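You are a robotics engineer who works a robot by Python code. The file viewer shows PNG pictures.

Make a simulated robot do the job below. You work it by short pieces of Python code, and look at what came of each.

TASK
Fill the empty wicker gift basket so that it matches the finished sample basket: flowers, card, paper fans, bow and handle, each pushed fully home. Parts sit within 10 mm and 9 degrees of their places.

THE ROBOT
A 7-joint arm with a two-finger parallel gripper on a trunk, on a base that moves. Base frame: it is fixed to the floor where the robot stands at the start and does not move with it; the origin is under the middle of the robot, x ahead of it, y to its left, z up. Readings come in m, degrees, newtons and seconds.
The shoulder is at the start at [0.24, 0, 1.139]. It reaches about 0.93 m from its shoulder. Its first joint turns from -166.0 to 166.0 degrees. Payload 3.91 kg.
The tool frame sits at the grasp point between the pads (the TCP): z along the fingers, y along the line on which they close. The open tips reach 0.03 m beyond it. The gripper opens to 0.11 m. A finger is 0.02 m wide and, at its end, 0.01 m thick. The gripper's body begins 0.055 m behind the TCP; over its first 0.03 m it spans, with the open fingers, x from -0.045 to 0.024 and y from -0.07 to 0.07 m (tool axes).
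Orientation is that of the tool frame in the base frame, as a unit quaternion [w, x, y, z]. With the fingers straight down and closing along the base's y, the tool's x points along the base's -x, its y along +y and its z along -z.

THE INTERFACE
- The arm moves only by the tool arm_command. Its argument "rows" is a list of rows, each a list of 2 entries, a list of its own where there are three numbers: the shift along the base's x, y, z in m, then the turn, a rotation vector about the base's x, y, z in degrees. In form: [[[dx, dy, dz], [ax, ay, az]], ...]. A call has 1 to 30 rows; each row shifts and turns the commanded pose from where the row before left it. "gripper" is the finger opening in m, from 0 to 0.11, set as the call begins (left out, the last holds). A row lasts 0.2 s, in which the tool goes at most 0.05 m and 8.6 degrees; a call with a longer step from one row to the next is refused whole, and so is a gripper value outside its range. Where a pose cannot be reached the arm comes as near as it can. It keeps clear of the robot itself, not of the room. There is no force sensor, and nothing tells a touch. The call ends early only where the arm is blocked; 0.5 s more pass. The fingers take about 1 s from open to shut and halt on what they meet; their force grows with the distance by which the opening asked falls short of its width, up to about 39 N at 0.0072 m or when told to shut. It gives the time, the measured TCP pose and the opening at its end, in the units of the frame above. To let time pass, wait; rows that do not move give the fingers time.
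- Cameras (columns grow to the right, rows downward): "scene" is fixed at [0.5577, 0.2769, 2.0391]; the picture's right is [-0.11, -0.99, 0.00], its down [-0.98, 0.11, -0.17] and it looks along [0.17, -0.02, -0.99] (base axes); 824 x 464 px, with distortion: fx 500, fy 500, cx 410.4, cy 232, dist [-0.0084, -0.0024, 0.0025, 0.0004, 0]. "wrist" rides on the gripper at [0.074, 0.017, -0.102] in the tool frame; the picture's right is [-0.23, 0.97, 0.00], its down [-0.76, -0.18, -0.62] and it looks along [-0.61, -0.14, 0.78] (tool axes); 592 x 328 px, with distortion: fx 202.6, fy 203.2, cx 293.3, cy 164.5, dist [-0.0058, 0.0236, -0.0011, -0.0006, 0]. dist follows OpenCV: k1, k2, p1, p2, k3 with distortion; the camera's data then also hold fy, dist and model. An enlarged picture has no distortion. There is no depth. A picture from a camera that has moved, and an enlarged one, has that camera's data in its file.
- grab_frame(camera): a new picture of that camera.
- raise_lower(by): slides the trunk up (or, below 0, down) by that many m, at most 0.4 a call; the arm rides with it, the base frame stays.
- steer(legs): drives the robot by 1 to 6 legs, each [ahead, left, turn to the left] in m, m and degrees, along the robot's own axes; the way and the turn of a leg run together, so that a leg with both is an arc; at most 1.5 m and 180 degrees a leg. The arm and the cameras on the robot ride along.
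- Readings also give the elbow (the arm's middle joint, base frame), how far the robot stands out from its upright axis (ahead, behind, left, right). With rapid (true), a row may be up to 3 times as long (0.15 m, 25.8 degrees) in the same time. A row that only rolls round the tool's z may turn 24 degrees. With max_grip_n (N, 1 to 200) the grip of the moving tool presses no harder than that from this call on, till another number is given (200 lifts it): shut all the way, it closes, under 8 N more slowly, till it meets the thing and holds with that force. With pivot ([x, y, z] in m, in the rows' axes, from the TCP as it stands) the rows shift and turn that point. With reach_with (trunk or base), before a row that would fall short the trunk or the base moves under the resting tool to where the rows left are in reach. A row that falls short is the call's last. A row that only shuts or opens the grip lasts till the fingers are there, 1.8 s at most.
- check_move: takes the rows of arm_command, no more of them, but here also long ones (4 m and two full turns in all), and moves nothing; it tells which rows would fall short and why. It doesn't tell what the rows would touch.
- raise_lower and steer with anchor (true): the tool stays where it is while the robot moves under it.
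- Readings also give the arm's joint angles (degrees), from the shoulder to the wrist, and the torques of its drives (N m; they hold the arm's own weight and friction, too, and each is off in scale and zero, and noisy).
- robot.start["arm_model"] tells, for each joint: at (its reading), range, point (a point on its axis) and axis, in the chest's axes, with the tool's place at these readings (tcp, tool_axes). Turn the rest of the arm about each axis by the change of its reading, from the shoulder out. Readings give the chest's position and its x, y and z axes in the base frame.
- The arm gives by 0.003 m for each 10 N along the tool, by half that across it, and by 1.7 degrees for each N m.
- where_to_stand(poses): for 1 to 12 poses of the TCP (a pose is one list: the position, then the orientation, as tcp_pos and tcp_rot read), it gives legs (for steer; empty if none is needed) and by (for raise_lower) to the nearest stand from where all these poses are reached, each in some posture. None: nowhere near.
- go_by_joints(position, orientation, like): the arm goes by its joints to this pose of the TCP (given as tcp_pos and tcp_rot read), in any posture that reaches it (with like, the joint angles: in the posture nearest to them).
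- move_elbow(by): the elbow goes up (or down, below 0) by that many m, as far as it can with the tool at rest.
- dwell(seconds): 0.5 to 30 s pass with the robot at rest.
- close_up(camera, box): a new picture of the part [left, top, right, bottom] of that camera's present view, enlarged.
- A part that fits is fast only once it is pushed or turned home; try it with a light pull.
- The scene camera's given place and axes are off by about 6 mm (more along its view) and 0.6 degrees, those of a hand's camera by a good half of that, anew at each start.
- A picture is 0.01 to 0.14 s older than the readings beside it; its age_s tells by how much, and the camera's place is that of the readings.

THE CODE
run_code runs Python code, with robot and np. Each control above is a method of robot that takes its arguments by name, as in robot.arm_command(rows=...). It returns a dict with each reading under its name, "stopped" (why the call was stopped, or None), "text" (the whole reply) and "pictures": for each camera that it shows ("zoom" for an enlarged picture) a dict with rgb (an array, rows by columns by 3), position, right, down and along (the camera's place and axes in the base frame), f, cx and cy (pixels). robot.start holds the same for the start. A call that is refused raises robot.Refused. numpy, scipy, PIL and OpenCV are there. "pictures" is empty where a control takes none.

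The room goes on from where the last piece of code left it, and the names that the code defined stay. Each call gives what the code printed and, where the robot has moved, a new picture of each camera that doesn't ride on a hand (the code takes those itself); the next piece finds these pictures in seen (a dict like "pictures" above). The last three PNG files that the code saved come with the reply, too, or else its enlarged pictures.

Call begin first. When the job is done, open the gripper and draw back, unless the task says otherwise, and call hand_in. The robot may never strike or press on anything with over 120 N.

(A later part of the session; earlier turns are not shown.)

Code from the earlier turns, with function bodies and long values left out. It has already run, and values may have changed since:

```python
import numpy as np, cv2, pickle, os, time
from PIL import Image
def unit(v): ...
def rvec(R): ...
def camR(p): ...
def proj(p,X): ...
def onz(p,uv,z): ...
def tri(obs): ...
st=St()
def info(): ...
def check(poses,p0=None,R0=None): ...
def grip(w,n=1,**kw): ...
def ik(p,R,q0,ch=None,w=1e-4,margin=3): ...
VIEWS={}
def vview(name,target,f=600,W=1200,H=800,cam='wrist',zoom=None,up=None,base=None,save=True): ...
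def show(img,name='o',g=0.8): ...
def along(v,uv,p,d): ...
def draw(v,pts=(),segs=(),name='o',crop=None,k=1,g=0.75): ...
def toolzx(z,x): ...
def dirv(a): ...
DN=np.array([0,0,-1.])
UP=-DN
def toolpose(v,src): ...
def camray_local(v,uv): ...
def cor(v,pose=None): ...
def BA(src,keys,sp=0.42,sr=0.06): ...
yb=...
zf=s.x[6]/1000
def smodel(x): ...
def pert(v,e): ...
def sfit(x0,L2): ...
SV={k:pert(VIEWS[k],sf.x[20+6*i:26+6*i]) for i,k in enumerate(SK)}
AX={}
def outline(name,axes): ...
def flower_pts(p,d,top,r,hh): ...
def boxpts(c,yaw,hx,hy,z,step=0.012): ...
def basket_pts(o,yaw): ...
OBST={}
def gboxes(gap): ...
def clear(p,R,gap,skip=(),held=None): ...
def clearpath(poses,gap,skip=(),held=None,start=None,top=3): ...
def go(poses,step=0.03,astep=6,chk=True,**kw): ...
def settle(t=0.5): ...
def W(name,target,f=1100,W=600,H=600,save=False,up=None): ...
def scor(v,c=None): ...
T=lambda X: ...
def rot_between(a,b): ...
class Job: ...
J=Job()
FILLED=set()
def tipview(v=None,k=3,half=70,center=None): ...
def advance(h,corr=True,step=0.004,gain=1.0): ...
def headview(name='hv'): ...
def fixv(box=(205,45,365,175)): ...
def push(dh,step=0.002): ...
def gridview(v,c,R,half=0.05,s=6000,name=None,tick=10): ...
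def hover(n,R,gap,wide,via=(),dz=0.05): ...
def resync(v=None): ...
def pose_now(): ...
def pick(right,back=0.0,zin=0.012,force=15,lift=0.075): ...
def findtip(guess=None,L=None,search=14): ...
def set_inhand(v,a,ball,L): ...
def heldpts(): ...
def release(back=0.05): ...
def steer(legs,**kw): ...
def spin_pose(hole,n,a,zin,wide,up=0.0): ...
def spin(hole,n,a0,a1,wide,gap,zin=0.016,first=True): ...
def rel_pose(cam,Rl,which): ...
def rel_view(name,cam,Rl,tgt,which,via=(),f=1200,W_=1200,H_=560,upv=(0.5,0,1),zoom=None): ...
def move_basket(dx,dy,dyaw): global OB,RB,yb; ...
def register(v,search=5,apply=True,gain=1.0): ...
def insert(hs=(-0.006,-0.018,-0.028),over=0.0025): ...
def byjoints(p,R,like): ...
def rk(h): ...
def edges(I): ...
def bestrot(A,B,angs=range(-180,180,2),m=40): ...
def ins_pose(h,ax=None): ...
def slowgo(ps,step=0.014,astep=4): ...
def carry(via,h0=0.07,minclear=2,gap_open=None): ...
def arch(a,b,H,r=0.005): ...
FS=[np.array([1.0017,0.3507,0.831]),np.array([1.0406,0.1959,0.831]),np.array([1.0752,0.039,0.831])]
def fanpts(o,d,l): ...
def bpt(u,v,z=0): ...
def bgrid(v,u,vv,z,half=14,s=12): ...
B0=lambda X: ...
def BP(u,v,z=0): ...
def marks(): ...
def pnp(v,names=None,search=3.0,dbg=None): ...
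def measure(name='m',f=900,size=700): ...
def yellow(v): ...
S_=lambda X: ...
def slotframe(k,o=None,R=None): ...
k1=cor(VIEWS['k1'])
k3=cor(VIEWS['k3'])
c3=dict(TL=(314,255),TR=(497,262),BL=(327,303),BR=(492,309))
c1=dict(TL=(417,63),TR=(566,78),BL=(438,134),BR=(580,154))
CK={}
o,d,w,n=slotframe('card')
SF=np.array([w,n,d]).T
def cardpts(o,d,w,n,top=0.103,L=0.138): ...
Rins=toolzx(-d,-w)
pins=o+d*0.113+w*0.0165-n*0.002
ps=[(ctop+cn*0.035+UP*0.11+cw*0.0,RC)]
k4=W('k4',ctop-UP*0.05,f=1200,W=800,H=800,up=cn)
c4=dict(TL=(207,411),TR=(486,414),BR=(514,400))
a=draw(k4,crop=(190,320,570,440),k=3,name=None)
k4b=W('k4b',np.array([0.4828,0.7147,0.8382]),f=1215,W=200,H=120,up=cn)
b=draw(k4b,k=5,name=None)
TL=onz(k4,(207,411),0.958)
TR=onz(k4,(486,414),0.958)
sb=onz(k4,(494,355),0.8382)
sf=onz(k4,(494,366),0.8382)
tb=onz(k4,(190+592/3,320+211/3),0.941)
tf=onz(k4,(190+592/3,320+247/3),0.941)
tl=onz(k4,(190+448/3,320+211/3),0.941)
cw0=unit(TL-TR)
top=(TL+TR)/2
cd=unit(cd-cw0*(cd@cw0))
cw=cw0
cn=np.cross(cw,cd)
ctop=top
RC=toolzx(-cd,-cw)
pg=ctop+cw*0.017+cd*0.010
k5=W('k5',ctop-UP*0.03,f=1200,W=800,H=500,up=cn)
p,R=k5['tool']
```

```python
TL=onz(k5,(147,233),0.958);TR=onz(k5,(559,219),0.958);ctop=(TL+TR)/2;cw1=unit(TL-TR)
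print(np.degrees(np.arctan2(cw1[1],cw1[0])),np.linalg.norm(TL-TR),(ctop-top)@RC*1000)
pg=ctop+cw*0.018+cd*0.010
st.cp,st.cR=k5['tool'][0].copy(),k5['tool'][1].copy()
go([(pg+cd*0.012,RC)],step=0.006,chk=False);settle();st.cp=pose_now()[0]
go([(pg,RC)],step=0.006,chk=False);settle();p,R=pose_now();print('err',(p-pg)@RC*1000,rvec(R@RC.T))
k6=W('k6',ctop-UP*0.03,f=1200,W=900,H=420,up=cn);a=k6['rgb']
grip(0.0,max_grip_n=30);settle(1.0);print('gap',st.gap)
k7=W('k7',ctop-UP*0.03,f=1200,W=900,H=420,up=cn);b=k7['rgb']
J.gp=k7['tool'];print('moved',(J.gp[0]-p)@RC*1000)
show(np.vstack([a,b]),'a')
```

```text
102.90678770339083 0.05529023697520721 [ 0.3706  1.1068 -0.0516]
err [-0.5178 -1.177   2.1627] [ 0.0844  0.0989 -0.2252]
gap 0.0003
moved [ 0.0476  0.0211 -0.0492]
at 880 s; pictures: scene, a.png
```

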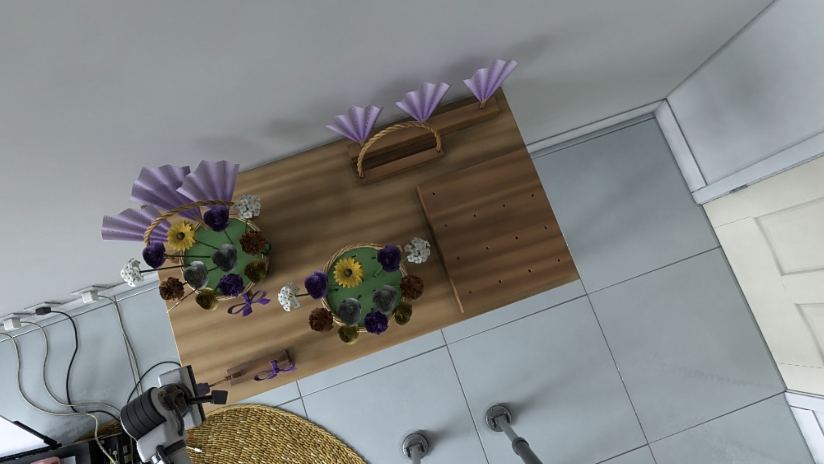

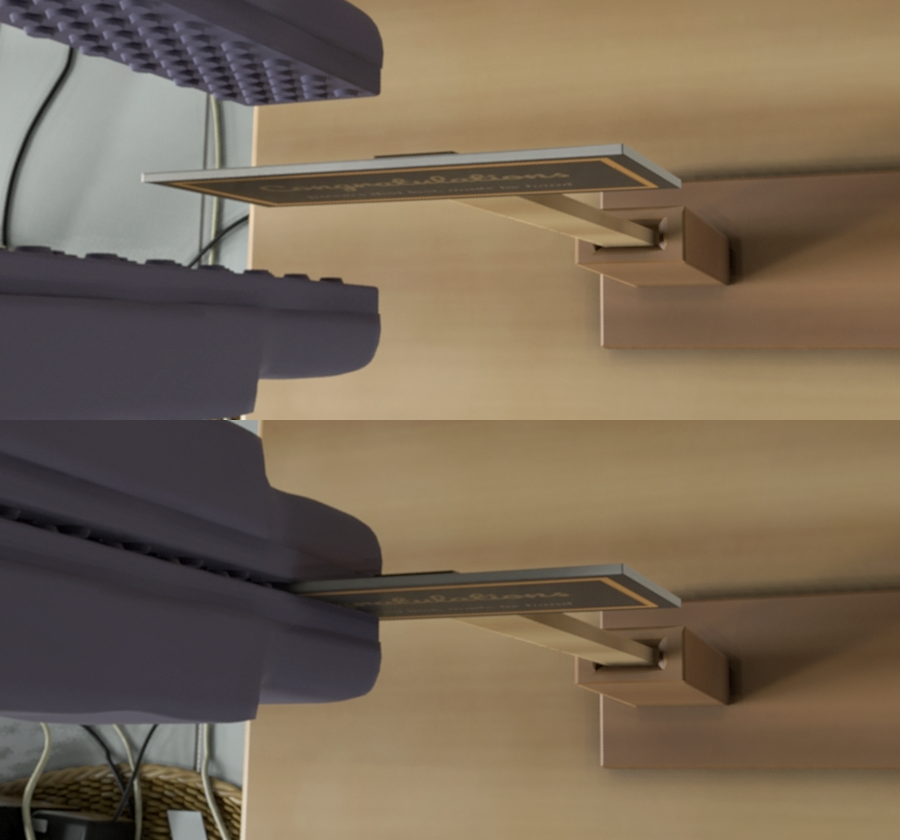

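```python
J.held_gap=st.gap;J.name='card'
c0=st.cp.copy();ims=[]
for h in (0.012,0.03,0.05):
    go([(c0+cd*h,RC)],step=0.004,chk=False);settle()
    v=W('k8',st.p+st.R@np.array([0.018,0,0.06]),f=1200,W=900,H=300,up=-st.R[:,1]);ims.append(v['rgb']);print(h,st.gap,(v['tool'][0]-J.gp[0])@RC*1000)
show(np.vstack(ims),'a')
```

```text
0.012 0.0003 [  0.232   -0.7975 -12.4828]
0.03 0.0003 [  0.2615   0.7934 -30.3601]
0.05 0.0003 [ -0.7157   1.3334 -50.7036]
at 885 s; pictures: scene, a.png
```

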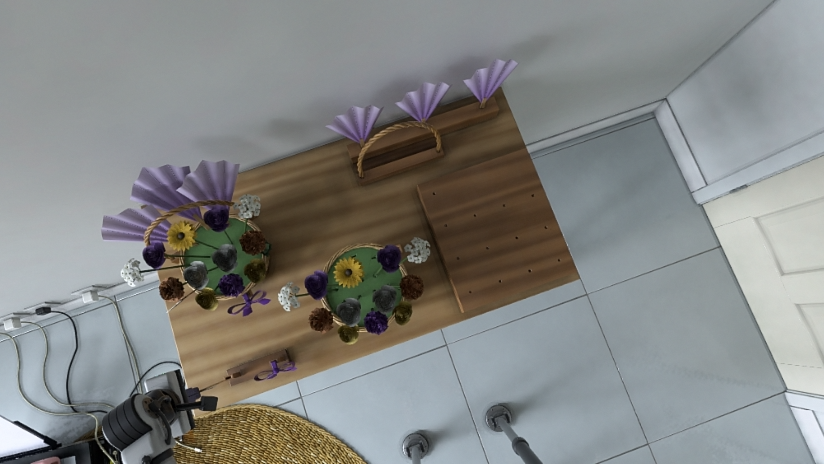

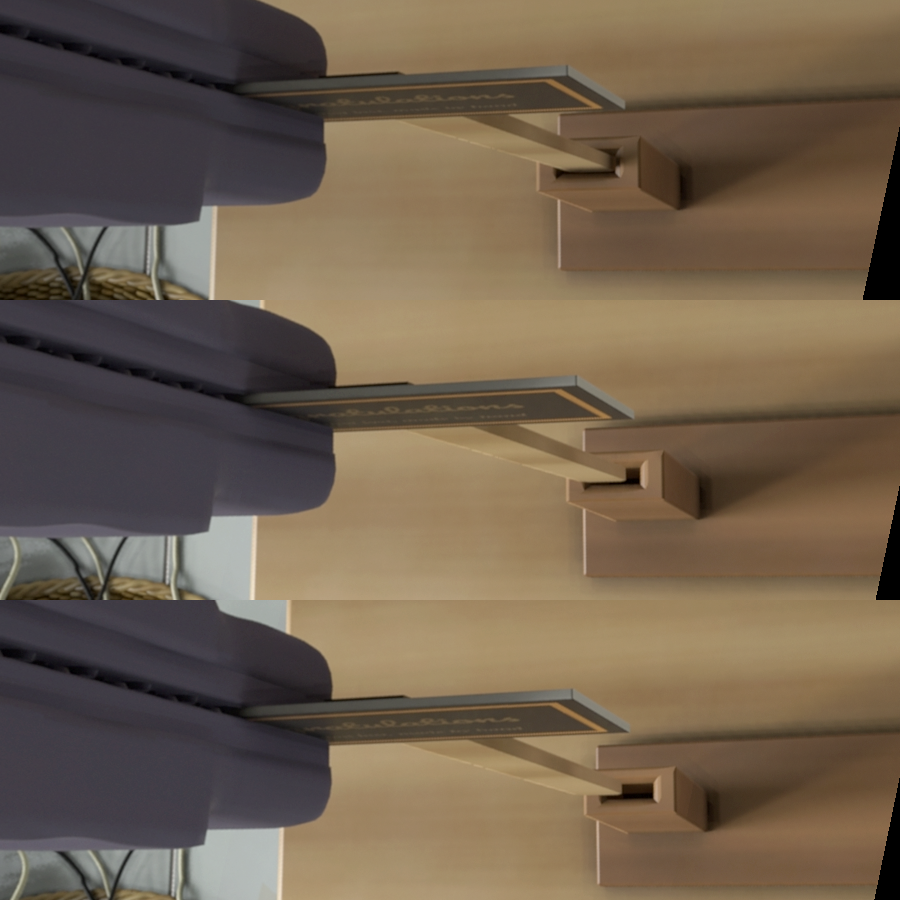

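```python
del OBST['card']
OBST['stand']=np.array([[0.4828,0.7147,z,0.012] for z in np.arange(0.79,0.83,0.01)])
J.tip=np.array([0.0185,-0.0019,0.008+0.138]);J.dir=np.array([0,0,1.]);J.ax=(o,d);J.hole='card'
def heldpts():
    P=[np.r_[J.tip[0]+t,0,0.008+s,0.001] for s in np.linspace(0,0.028,6) for t in np.linspace(-0.028,0.028,12)]
    P+=[np.r_[J.tip+[t,0,-s],0.0013] for s in np.arange(0.001,0.11,0.005) for t in (-0.004,0.004)]
    return np.array(P)
Rins=toolzx(-d,-w)
def ins_pose(h,ax=None):
    o,d=J.ax;R=J.Rins
    return o+d*h-R@J.tip,R
J.Rins=Rins
p1=st.cp+UP*0.04
pm=ins_pose(0.06)[0]+dirv(yb+90)*0.06+UP*0.0-dirv(yb)*0.01
ps=[(p1,RC),(pm,Rins)]
print(pm,clearpath(ps,0.0,held=heldpts()),check(ps))
slowgo(ps);settle();info()
tipw=st.p+st.R@J.tip
wv0=vview('ct',st.p+st.R@np.array([0.0185,0,0.10]),f=1215,W=500,H=300,up=-st.R[:,1],save=False);wv=cor(wv0)
sv=scor(vview('cs',st.p+st.R@np.array([0.0185,0,0.07]),f=3000,W=600,H=600,cam='scene',save=False,up=dirv(yb)))
p,R=wv['tool'];pts=[p+R@(J.tip+[x,0,0]) for x in (-0.005,0.005)]+[p+R@np.array([0.0185+x,0,0.008+z]) for x in (-0.028,0.028) for z in (0,0.028)]
draw(wv,pts=pts,k=2,name='a');draw(sv,pts=pts,k=2,name='b')
```

```text
[0.4914 0.5872 1.0347] [(25.7, 'bow', 'held', 0), (47.2, 'stand', 'held', 0), (58.9, 'p_M1', 'held', 1)] every row is in reach
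t 889.4 tcp [0.4915 0.5863 1.0322] z [ 0.3938 -0.3632 -0.8444] x [ 0.2127 -0.8577  0.4681] gap 0.0003 
 q [-109.3   94.5   83.4   99.9 -124.6  -80.9  -86.8] elbow [0.085, 0.5031, 1.1658] base [-0.0002, 0.1292, 11.3] chest z 1.1347
at 889 s; pictures: scene, a.png, b.png
```

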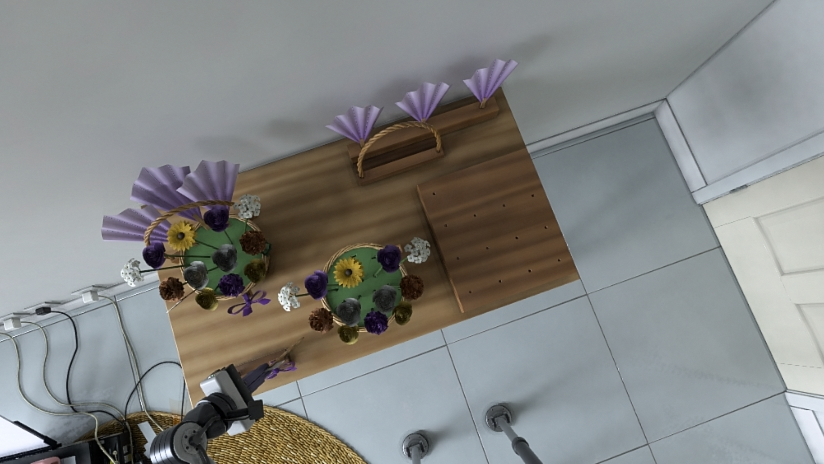

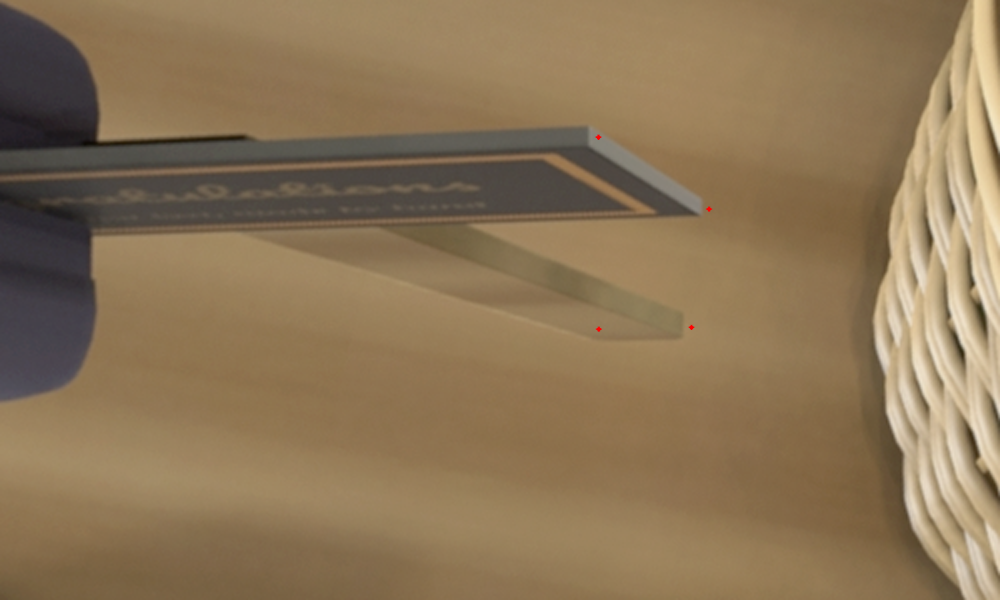

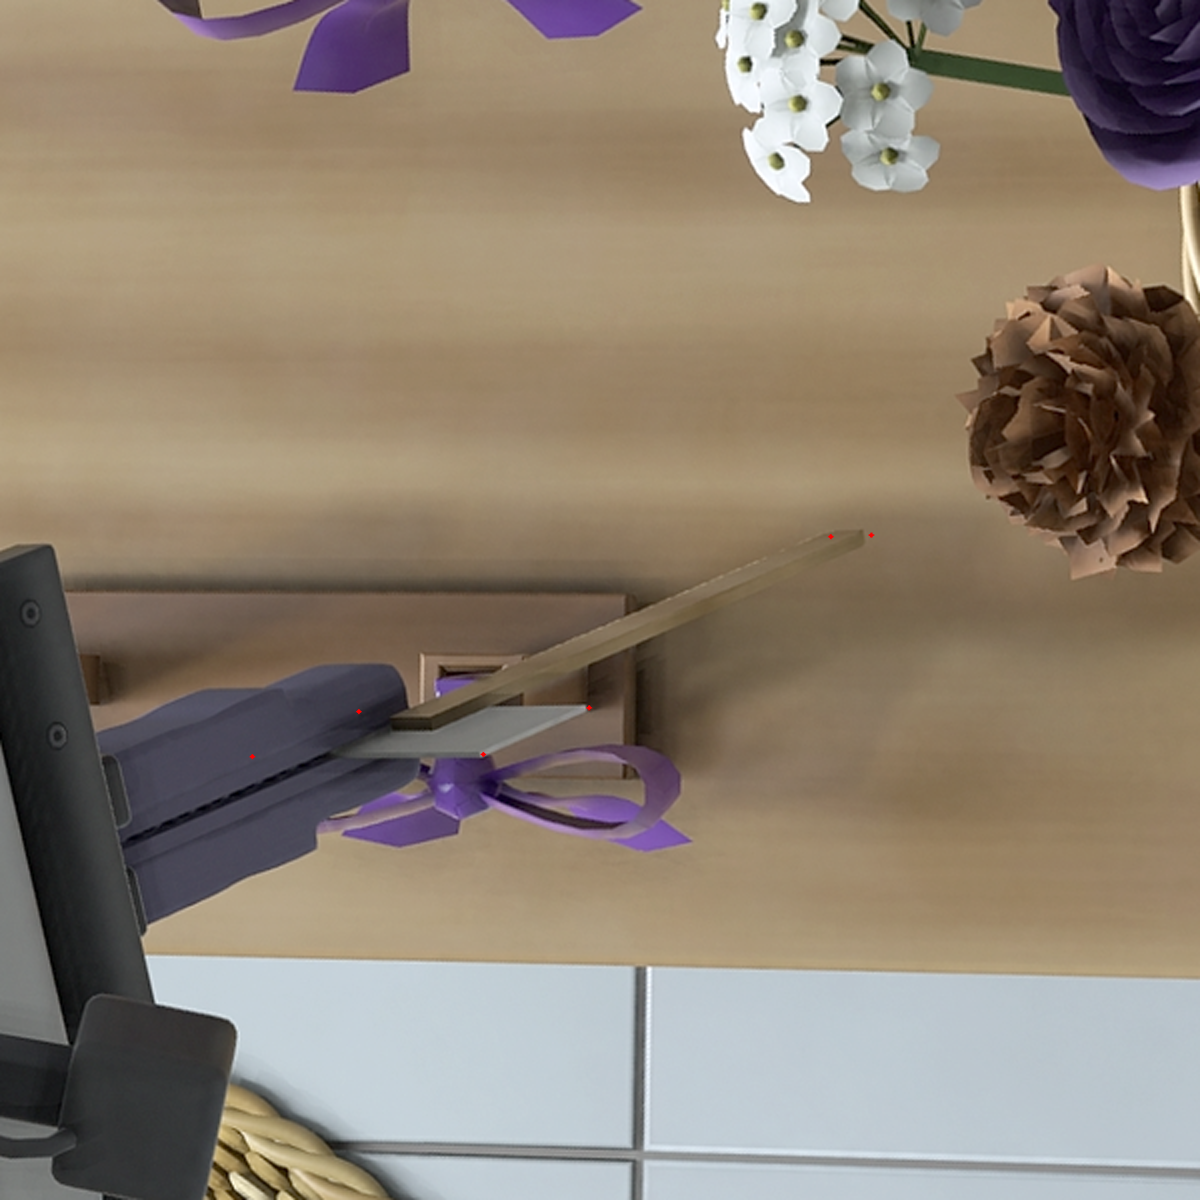

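```python
p,R=wv['tool'];T=lambda X:(R.T@(X-p)*1000).round(1)
h2=lambda a:np.array(a)/2-0.25
for nme,a,b in [('tipR',(683,325),(863,538)),('TR',(589,136),(483,754)),('BR',(702,208),(590,708))]:
    X,r=tri([(wv,h2(a)),(sv,h2(b))]);print(nme,T(X),r.round(2))
wt=cor(wv0,(np.zeros(3),np.eye(3)))
for z in (0.144,0.146): print([ (onz(wt,h2(a),z)*1000).round(1) for a in [(683,314),(683,337),(594,339)]])
print([(onz(wt,h2(a),0.008)*1000).round(1) for a in [(589,126),(589,146)]],(onz(wt,h2((702,208)),0.036)*1000).round(1))
```

```text
tipR [ 23.1  -1.9 144. ] [0.09 0.09]
TR [46.1  0.   8.4] [0.15 0.15]
BR [46.1  0.1 36.5] [0.23 0.23]
[array([ 23.1,  -3.1, 144. ]), array([ 23. ,  -0.7, 144. ]), array([ 13.5,  -0.7, 144. ])]
[array([ 22.7,  -3.3, 146. ]), array([ 22.6,  -0.8, 146. ]), array([ 13. ,  -0.8, 146. ])]
[array([46.1, -0.5,  8. ]), array([46.1,  0.4,  8. ])] [46.1 -0.  36. ]
at 889 s; pictures: none, as the robot has not moved
```

```python
J.tip=np.array([0.0182,-0.0019,0.1443])
ps=[(ins_pose(0.05)[0]+w*0.02-n*0.01,Rins),ins_pose(0.035),ins_pose(0.02)]
print(clearpath(ps,0.0,held=heldpts()))
slowgo(ps);settle();info()
def slotview(name='sl',f=1215,Wd=500,H=360):
    o,d=J.ax
    v0=vview(name,o+d*0.003,f=f,W=Wd,H=H,up=J.n,save=False);return v0
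J.n=n;J.w=w
v0=slotview();v=cor(v0);p,R=v['tool'];tip=p+R@J.tip;print('tip (w,n,d)',SF.T@(tip-o)*1000)
def slotoutline(o,d,w,n,a=0.0055,b=0.0016):
    C=[o+w*x+n*y for x,y in [(-a,-b),(a,-b),(a,b),(-a,b)]];C=[c+d*(zf-c[2])/d[2] for c in C]
    return [(C[i],C[(i+1)%4]) for i in range(4)]
a=draw(v,k=2,name=None);b=draw(v,segs=slotoutline(o,d,w,n),crop=(170,120,330,240),k=6,name=None)
Image.fromarray(a).save('a.png');Image.fromarray(b).save('b.png')
```

```text
[(2.6, 'basket', 'held', 2), (2.8, 'p_M1', 'held', 2), (23.1, 'p_F1', 'held', 2)]
t 892.7 tcp [0.5311 0.5151 0.9974] z [ 0.3963 -0.3626 -0.8435] x [ 0.2119 -0.8578  0.4683] gap 0.0003 
 q [-107.4   92.6   86.9  111.5 -119.2  -71.5  -97.1] elbow [0.098, 0.5096, 1.1535] base [-0.0002, 0.1292, 11.3] chest z 1.1379
tip (w,n,d) [ 0.5952 -1.0272 18.2057]
at 893 s; pictures: scene, a.png, b.png
```

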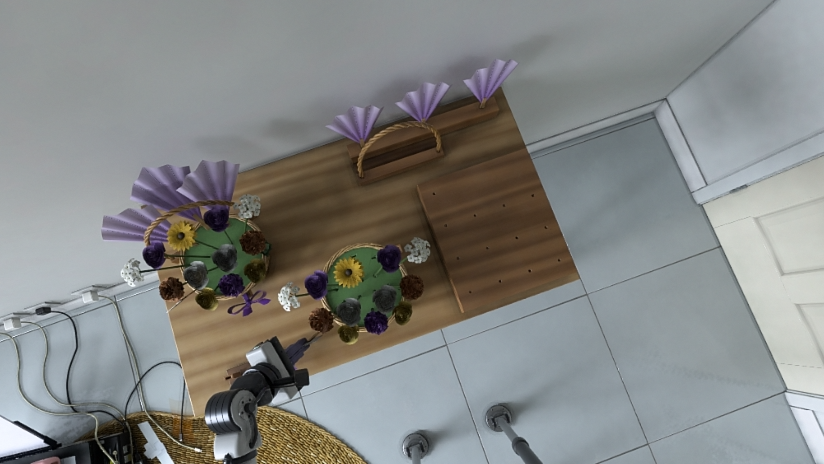

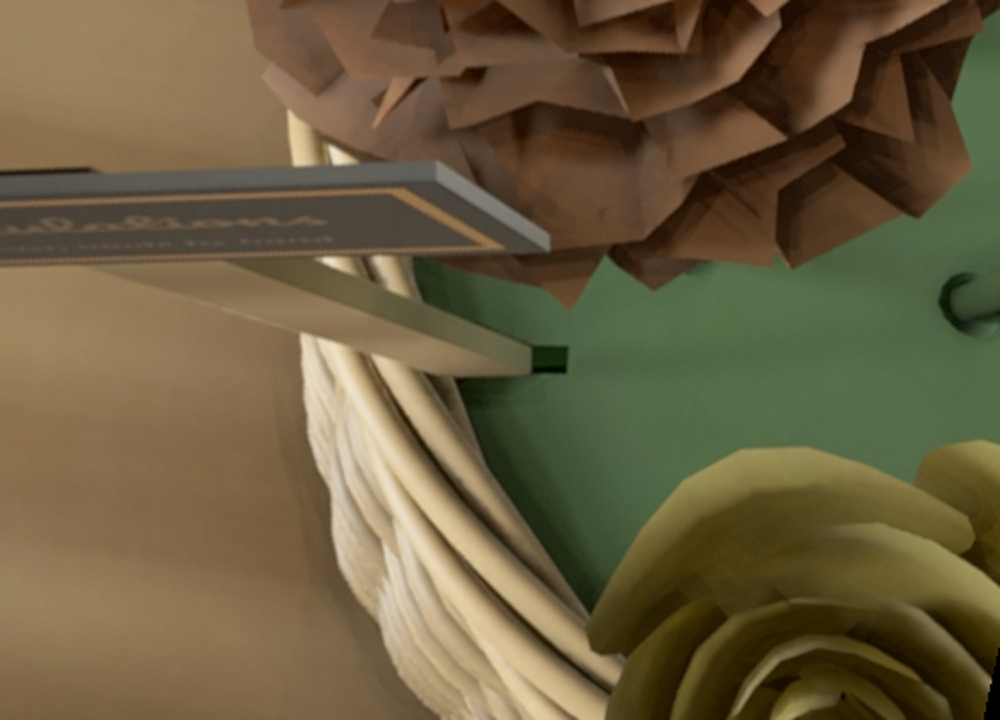

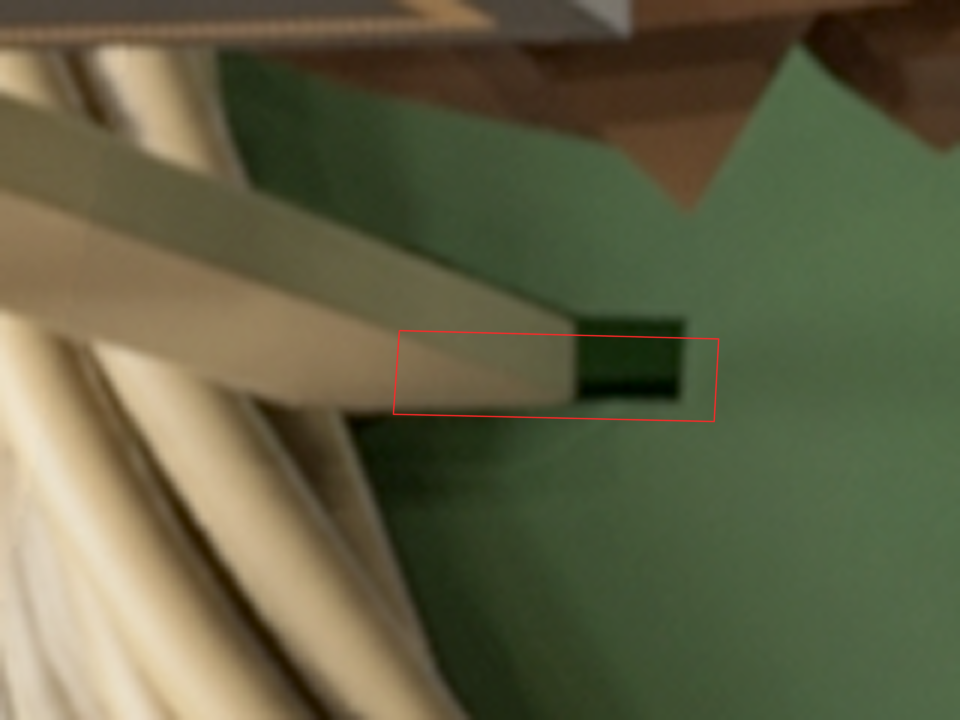

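```python
src='''
def slotpatch(v,s=12,hw=16,hn=8):
    o,d=J.ax;gw=np.arange(hw*s,-hw*s-1,-1)/s;gn=np.arange(hn*s,-hn*s-1,-1)/s
    P=o+(gw[None,:,None]*J.w+gn[:,None,None]*J.n)/1000;P=P+d*((o[2]-P[...,2:])/d[2])
    uv=proj(v,P.reshape(-1,3)).reshape(P.shape[0],P.shape[1],2).astype('f4')
    return cv2.remap(v['rgb'],uv[...,0],uv[...,1],cv2.INTER_CUBIC),gw,gn
def findend(v,side=-1,inner=1.0,search=3.0,s=12):
    """(w,n) mm of the slot's end on side (-1 right, +1 left)"""
    im,gw,gn=slotpatch(v,s);L=np.log(im[...,1].astype('f4')+10)
    r=int(3*s);yy,xx=np.mgrid[-r:r+1,-r:r+1]/s;xx=xx*(-side)   # xx>0 outside
    dark=(xx<0)&(xx>-inner)&(abs(yy)<1.5);br=(xx>-inner*0.7)&(xx<1.0)&(abs(yy)<2.5)&~dark
    K=(br/br.sum()-dark/dark.sum()).astype('f4');S=cv2.filter2D(L,-1,K)
    S[(abs(gw[None,:]-side*5.4)>search)|(abs(gn[:,None])>search)]=-9
    i,j=np.unravel_index(S.argmax(),S.shape);return gw[j],gn[i],S[i,j]
def smeasure(side=-1,inner=1.0,use=True):
    o,d=J.ax;v0=vview('sl',o+d*0.003,f=1215,W=240,H=180,up=J.n,save=False);v=cor(v0);p,R=v['tool']
    if use:
        a,b,sc=findend(v,side,inner)
        if sc>0.25: J.soff=-(J.w*(a-side*5.4)+J.n*b)/1000
    else: sc=0
    p=p+J.soff;v=cor(v0,(p,R));tip=p+R@J.tip;h=(tip-o)@d
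    lat=tip-o-d*h
    J.m=dict(p=p,R=R,h=h,lat=lat-J.bias,v=v,ang=rvec(J.Rins@R.T))
    print('sc %.2f off(w,n) %.1f %.1f | h %.1f lat(w,n) %.2f %.2f ang %s | lag %.1f gap %.1f'%(sc,J.soff@J.w*1000,J.soff@J.n*1000,h*1000,lat@J.w*1000,lat@J.n*1000,J.m['ang'].round(1),(p-st.cp)@d*1000,st.gap*1000))
    return draw(v,segs=slotoutline(o,d,J.w,J.n,0.0054,0.0015),crop=(50,45,190,135),k=4,name=None)
def sheet(ims,cols=2,name='a'):
    H=max(i.shape[0] for i in ims);W_=max(i.shape[1] for i in ims)
    ims=[np.pad(i,((0,H-i.shape[0]),(0,W_-i.shape[1]),(0,0))) for i in ims]
    while len(ims)%cols: ims.append(np.zeros_like(ims[0]))
    Image.fromarray(np.vstack([np.hstack(ims[i:i+cols]) for i in range(0,len(ims),cols)])).save(name+'.png')
'''
open('lib15.py','w').write(src);exec(src)
J.soff=np.zeros(3);J.bias=(w*0.4-n*0.1)/1000
ims=[smeasure()];st.cp=J.m['p']-J.soff;st.cR=J.m['R'].copy()
for h in (0.012,0.007):
    advance(h,gain=0.85);ims.append(smeasure())
sheet(ims)
show(W('x',o+d*0.1-w*0.03,f=700,W=700,H=400,up=n)['rgb'],'b')
```

```text
sc 1.00 off(w,n) -1.2 -0.7 | h 18.2 lat(w,n) -0.55 -1.69 ang [ 0.1  0.1 -0.1] | lag -1.8 gap 0.3
sc 0.96 off(w,n) -0.8 0.2 | h 11.4 lat(w,n) 0.83 0.35 ang [ 0.1  0.1 -0.1] | lag -0.6 gap 0.3
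sc 0.90 off(w,n) -0.6 -0.8 | h 6.8 lat(w,n) 0.32 0.30 ang [-0.4  0.1  0.5] | lag -0.8 gap 0.3
at 895 s; pictures: scene, a.png, b.png
```

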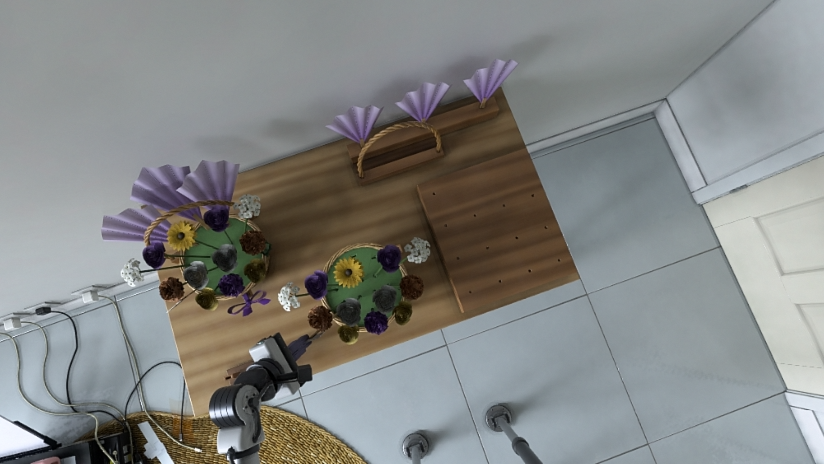

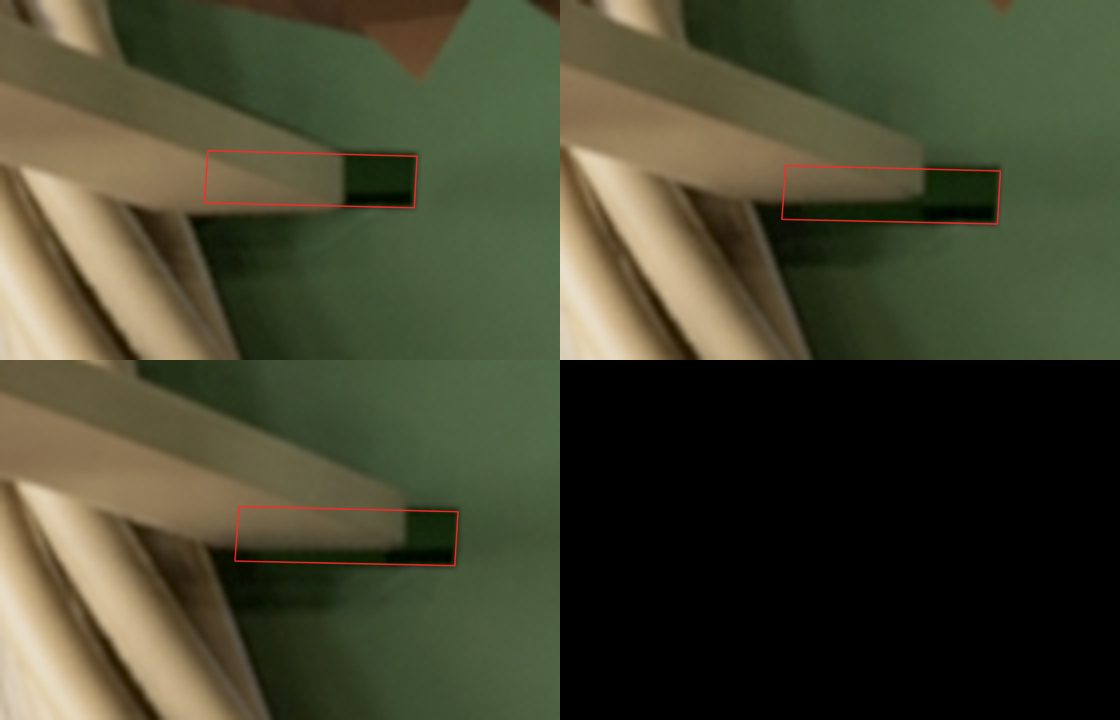

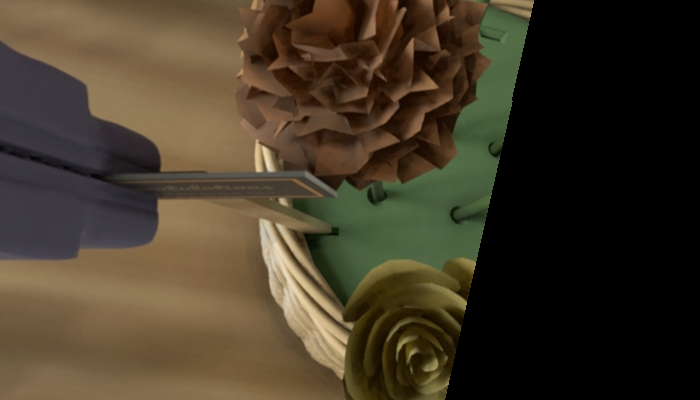

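```python
old=scor(VIEWS['cs'])
c=AX['M1'][0]+AX['M1'][1]*0.135
sv2=scor(vview('cs2',c,f=3000,W=500,H=400,cam='scene',save=False,up=dirv(yb)))
cc=proj(old,c);print(cc)
a=draw(sv2,pts=[c],k=2,name=None)
uu,vv=np.meshgrid(np.arange(500),np.arange(400));D=np.stack([(uu-sv2['cx'])/3000,(vv-sv2['cy'])/3000,np.ones_like(uu,float)],-1)@camR(sv2).T
uv=proj(old,(sv2['position']+D).reshape(-1,3)).reshape(400,500,2).astype('f4');o2=dict(sv2);o2['rgb']=cv2.remap(old['rgb'],uv[...,0],uv[...,1],cv2.INTER_LINEAR)
sheet([draw(o2,pts=[c],k=2,name=None)[:,:600],a[:,:700]])
```

```text
[551.074  202.1721]
at 895 s; pictures: a.png
```

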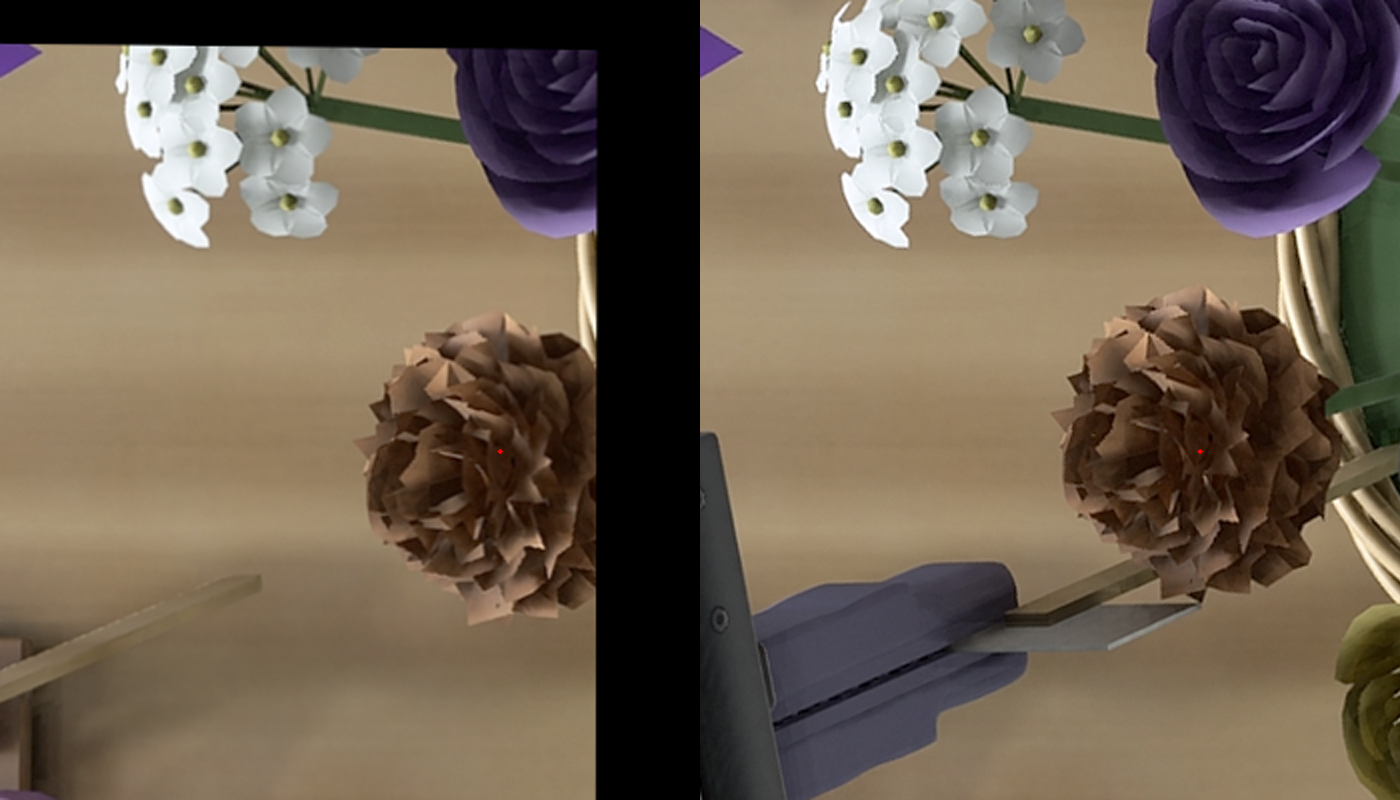

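```python
ims=[]
for h in (0.002,-0.003):
    advance(h,gain=0.7);ims.append(smeasure(inner=0.8,use=h>0))
    if J.m['h']-h>0.002: print('LAG');break
sheet(ims)
```

```text
sc 0.78 off(w,n) -1.2 0.5 | h 1.4 lat(w,n) 0.79 0.11 ang [ 0.1  0.1 -0.1] | lag -1.5 gap 0.3
sc 0.00 off(w,n) -1.2 0.5 | h -2.9 lat(w,n) -0.51 0.76 ang [-0.  -0.2  0.1] | lag -1.3 gap 0.3
at 898 s; pictures: scene, a.png
```

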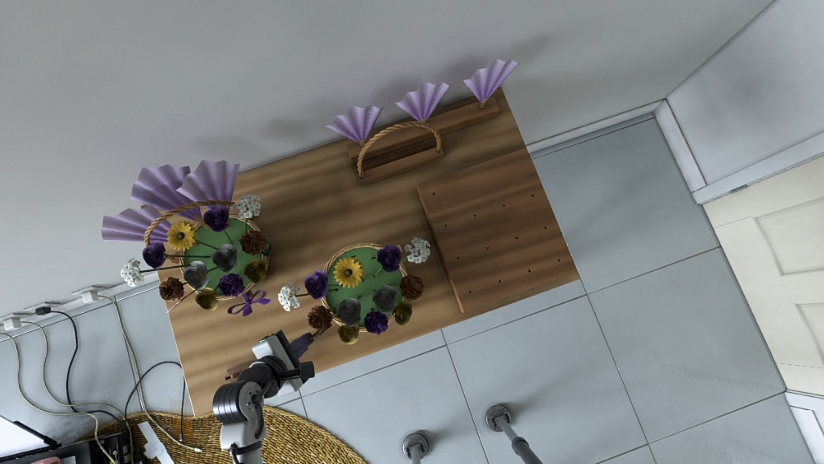

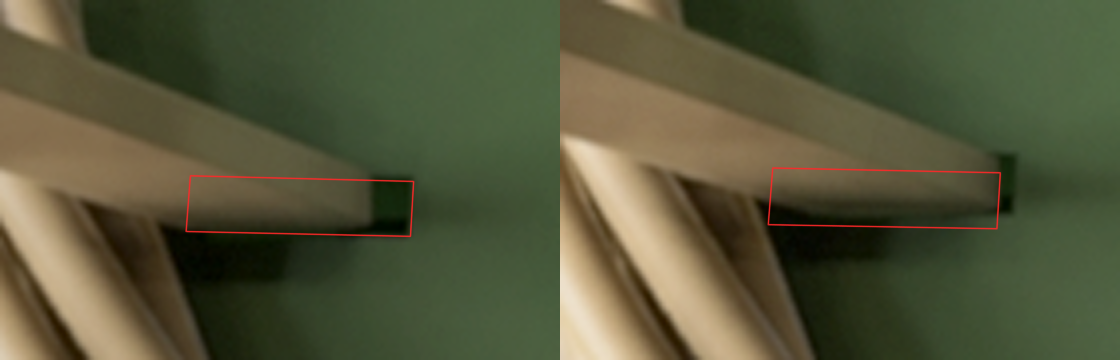

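```python
J.soff=(-w*0.8-n*0.2)/1000;J.bias=np.zeros(3)
def cardview():
    v0=vview('cv',st.p+st.R@np.array([0.03,0,0.05]),f=1215,W=560,H=240,up=-st.R[:,1],save=False);v=cor(v0,(np.zeros(3),np.eye(3)))
    return draw(v,pts=[np.array([0.0461,0,0.008]),np.array([0.0461,0,0.036])],name=None)
ims=[]
for h in (-0.009,-0.018,-0.027):
    advance(h,gain=0.3);ims+=[smeasure(use=False),cardview()]
    if J.m['h']-h>0.002: print('LAG');break
sheet(ims)
```

```text
sc 0.00 off(w,n) -0.8 -0.2 | h -8.6 lat(w,n) 0.22 -1.11 ang [-0.2 -0.4  0.1] | lag -0.8 gap 0.3
sc 0.00 off(w,n) -0.8 -0.2 | h -17.8 lat(w,n) 0.47 0.10 ang [-0.3 -0.1 -0.1] | lag -0.6 gap 0.3
sc 0.00 off(w,n) -0.8 -0.2 | h -26.8 lat(w,n) -1.07 -0.44 ang [ 0.2  0.  -0. ] | lag -0.5 gap 0.3
at 902 s; pictures: scene, a.png
```

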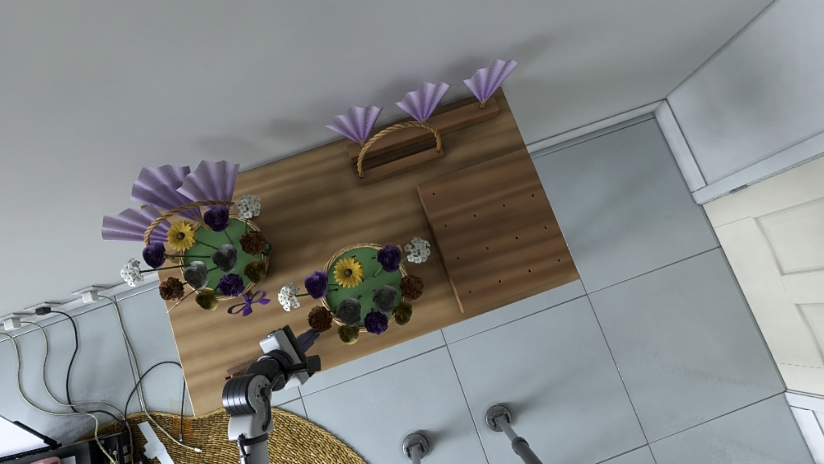

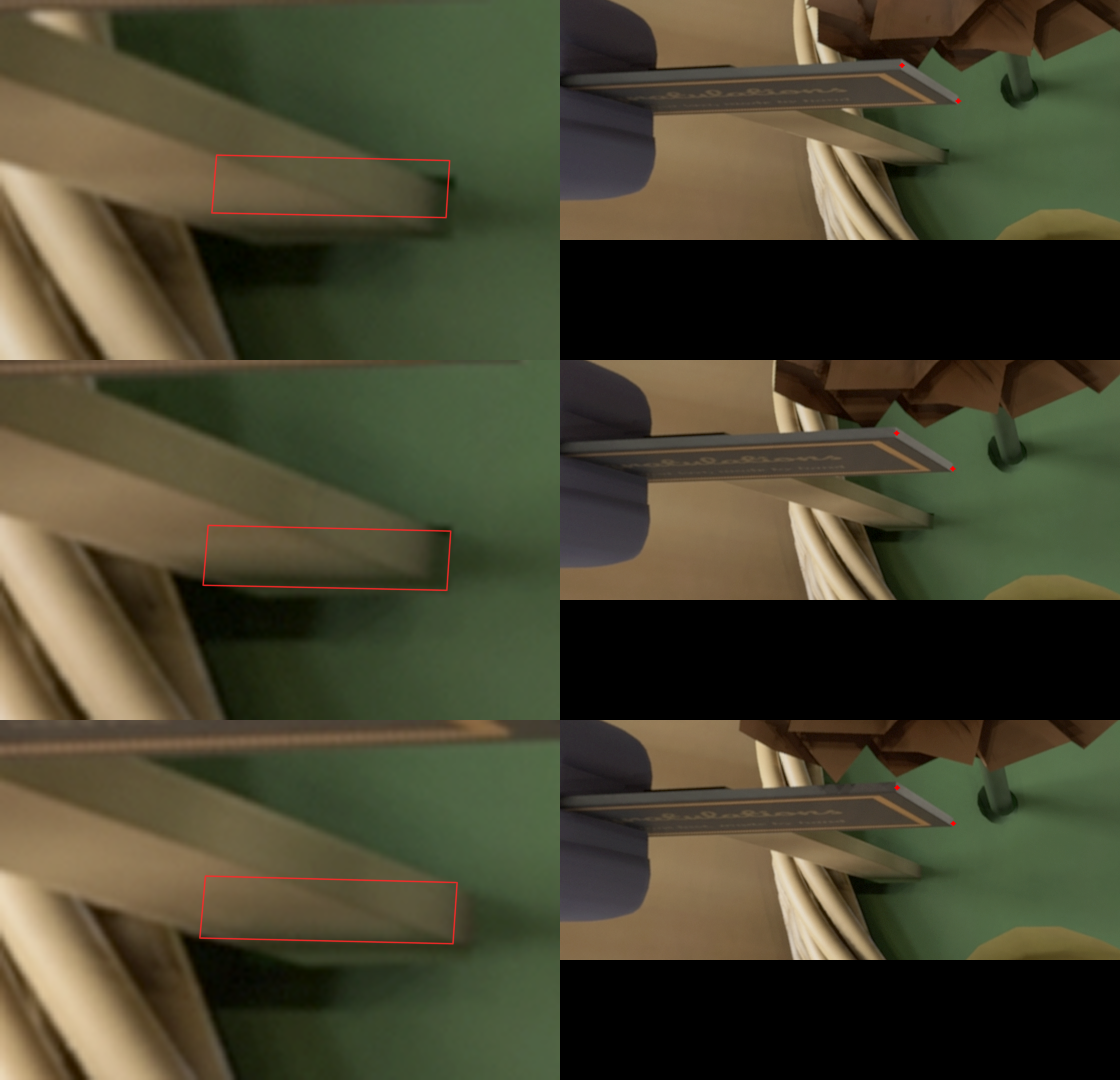

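```python
ims=[];hc=J.m['h']
for k in range(5):
    go([(st.cp-d*(0.004 if k==0 else 0.002),st.cR)],step=0.003,chk=False);settle()
    ims+=[smeasure(use=False),cardview()];lag=(J.m['p']-st.cp)@d;print('   tq',st.tq)
    if lag>0.0012: break
sheet(ims[1::2])
```

```text
sc 0.00 off(w,n) -0.8 -0.2 | h -30.4 lat(w,n) -0.69 0.03 ang [ 0.2  0.  -0. ] | lag -0.1 gap 0.3
   tq [-0.21 13.51 -9.67 -0.49 -0.5   0.46 -0.08]
sc 0.00 off(w,n) -0.8 -0.2 | h -32.2 lat(w,n) -0.35 -0.57 ang [ 0.2  0.1 -0. ] | lag 0.1 gap 0.3
   tq [ 0.63 13.45 -9.44  0.34 -0.53  0.37 -0.11]
sc 0.00 off(w,n) -0.8 -0.2 | h -32.0 lat(w,n) -0.78 0.34 ang [0.4 0.2 0.1] | lag 2.2 gap 0.3
   tq [ 0.81 12.7  -7.78  0.24 -0.34  0.43 -0.07]
at 905 s; pictures: scene, a.png
```

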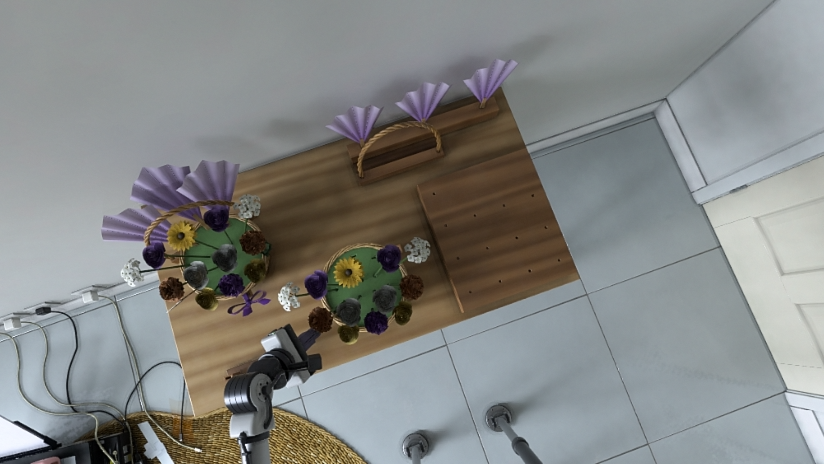

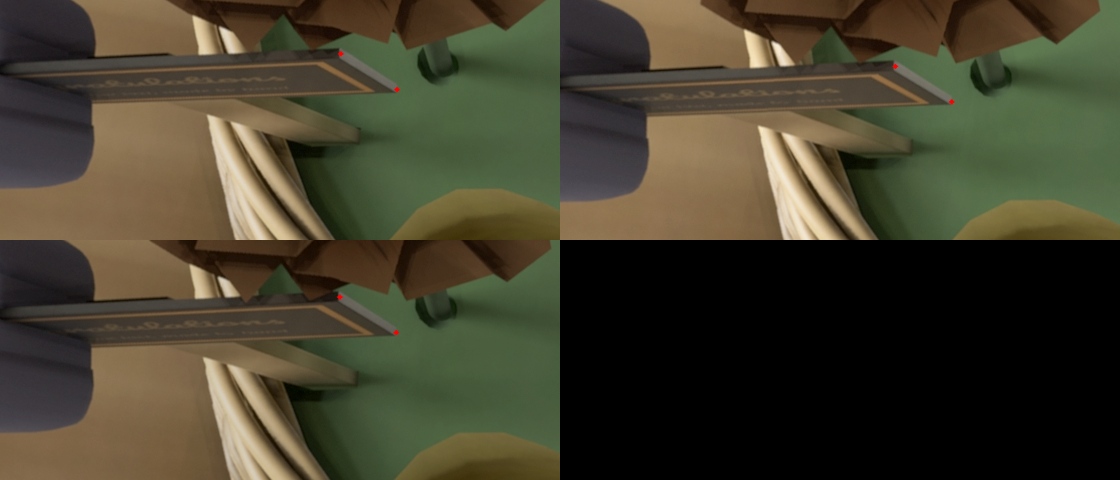

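```python
ims=[]
for k in range(1):
    go([(st.cp-d*0.0016,st.cR)],step=0.003,chk=False);settle()
    ims+=[smeasure(use=False),cardview()];print('   tq',st.tq)
sheet(ims)
```

```text
sc 0.00 off(w,n) -0.8 -0.2 | h -31.9 lat(w,n) -0.65 0.18 ang [ 0.4  0.3 -0. ] | lag 3.9 gap 0.3
   tq [ 1.1  12.4  -7.14  0.41 -0.25  0.45 -0.07]
at 906 s; pictures: scene, a.png
```

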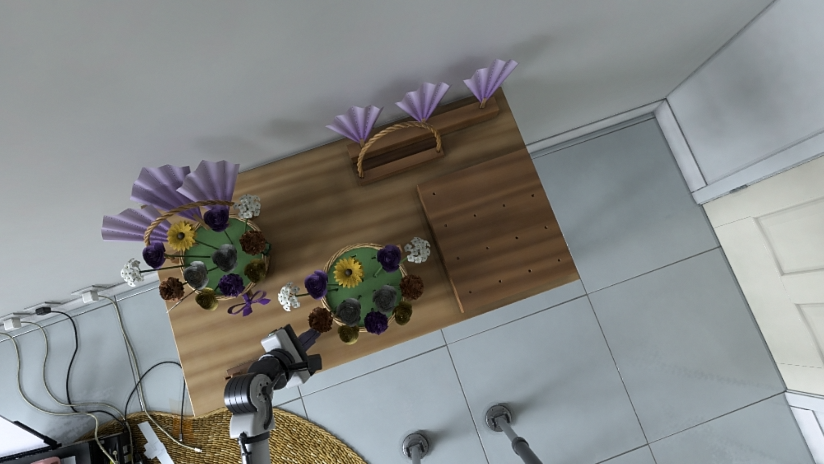

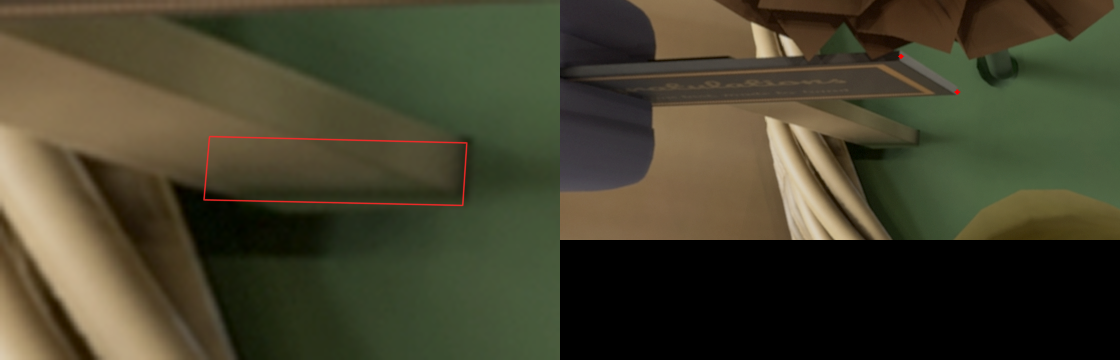

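```python
go([(st.cp+d*0.003,st.cR)],step=0.003,chk=False);settle()
grip(0.016,max_grip_n=200);settle();a=cardview()
go([(st.cp+d*0.03+w*0.005,st.cR),(st.cp+d*0.08+w*0.02,st.cR)],step=0.01,chk=False);settle()
OBST['p_card']=cardpts(o,d,w,n,top=0.104)
v=W('x',o+d*0.07,f=900,W=700,H=500,up=n)
sheet([a,draw(v,name=None)]);info()
```

```text
t 911.3 tcp [0.5169 0.5448 1.0127] z [ 0.3938 -0.36   -0.8457] x [ 0.2093 -0.8608  0.4639] gap 0.016 
 q [-108.1   92.    85.1  107.  -120.1  -75.8  -93.1] elbow [0.0946, 0.5078, 1.1599] base [-0.0002, 0.1292, 11.3] chest z 1.1423
at 911 s; pictures: scene, a.png
```

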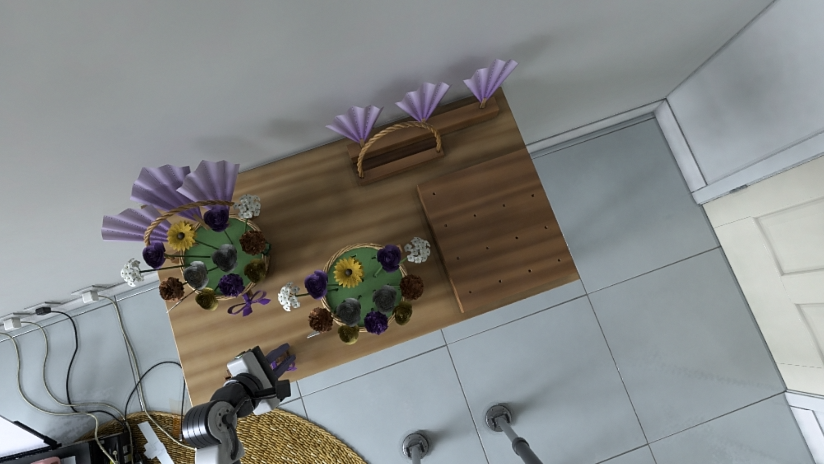

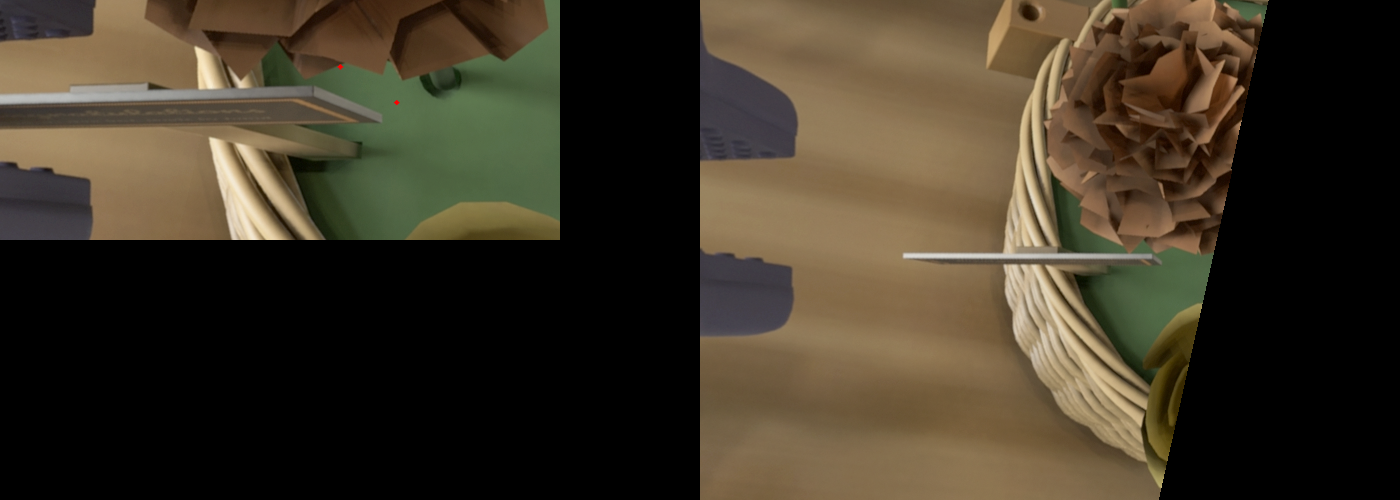

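```python
FILLED.add('card')
s1=scor(vview('sw',np.array([1.1,-0.1,0.5]),f=1500,W=1000,H=700,cam='scene',save=False,up=dirv(13)))
s2=scor(vview('sf',np.array([1.03,0.2,0.9]),f=2600,W=1200,H=700,cam='scene',save=False,up=dirv(13)))
show(s1['rgb'],'a');show(s2['rgb'],'b');print(FS)
```

```text
[array([1.0017, 0.3507, 0.831 ]), array([1.0406, 0.1959, 0.831 ]), array([1.0752, 0.039 , 0.831 ])]
at 911 s; pictures: a.png, b.png
```

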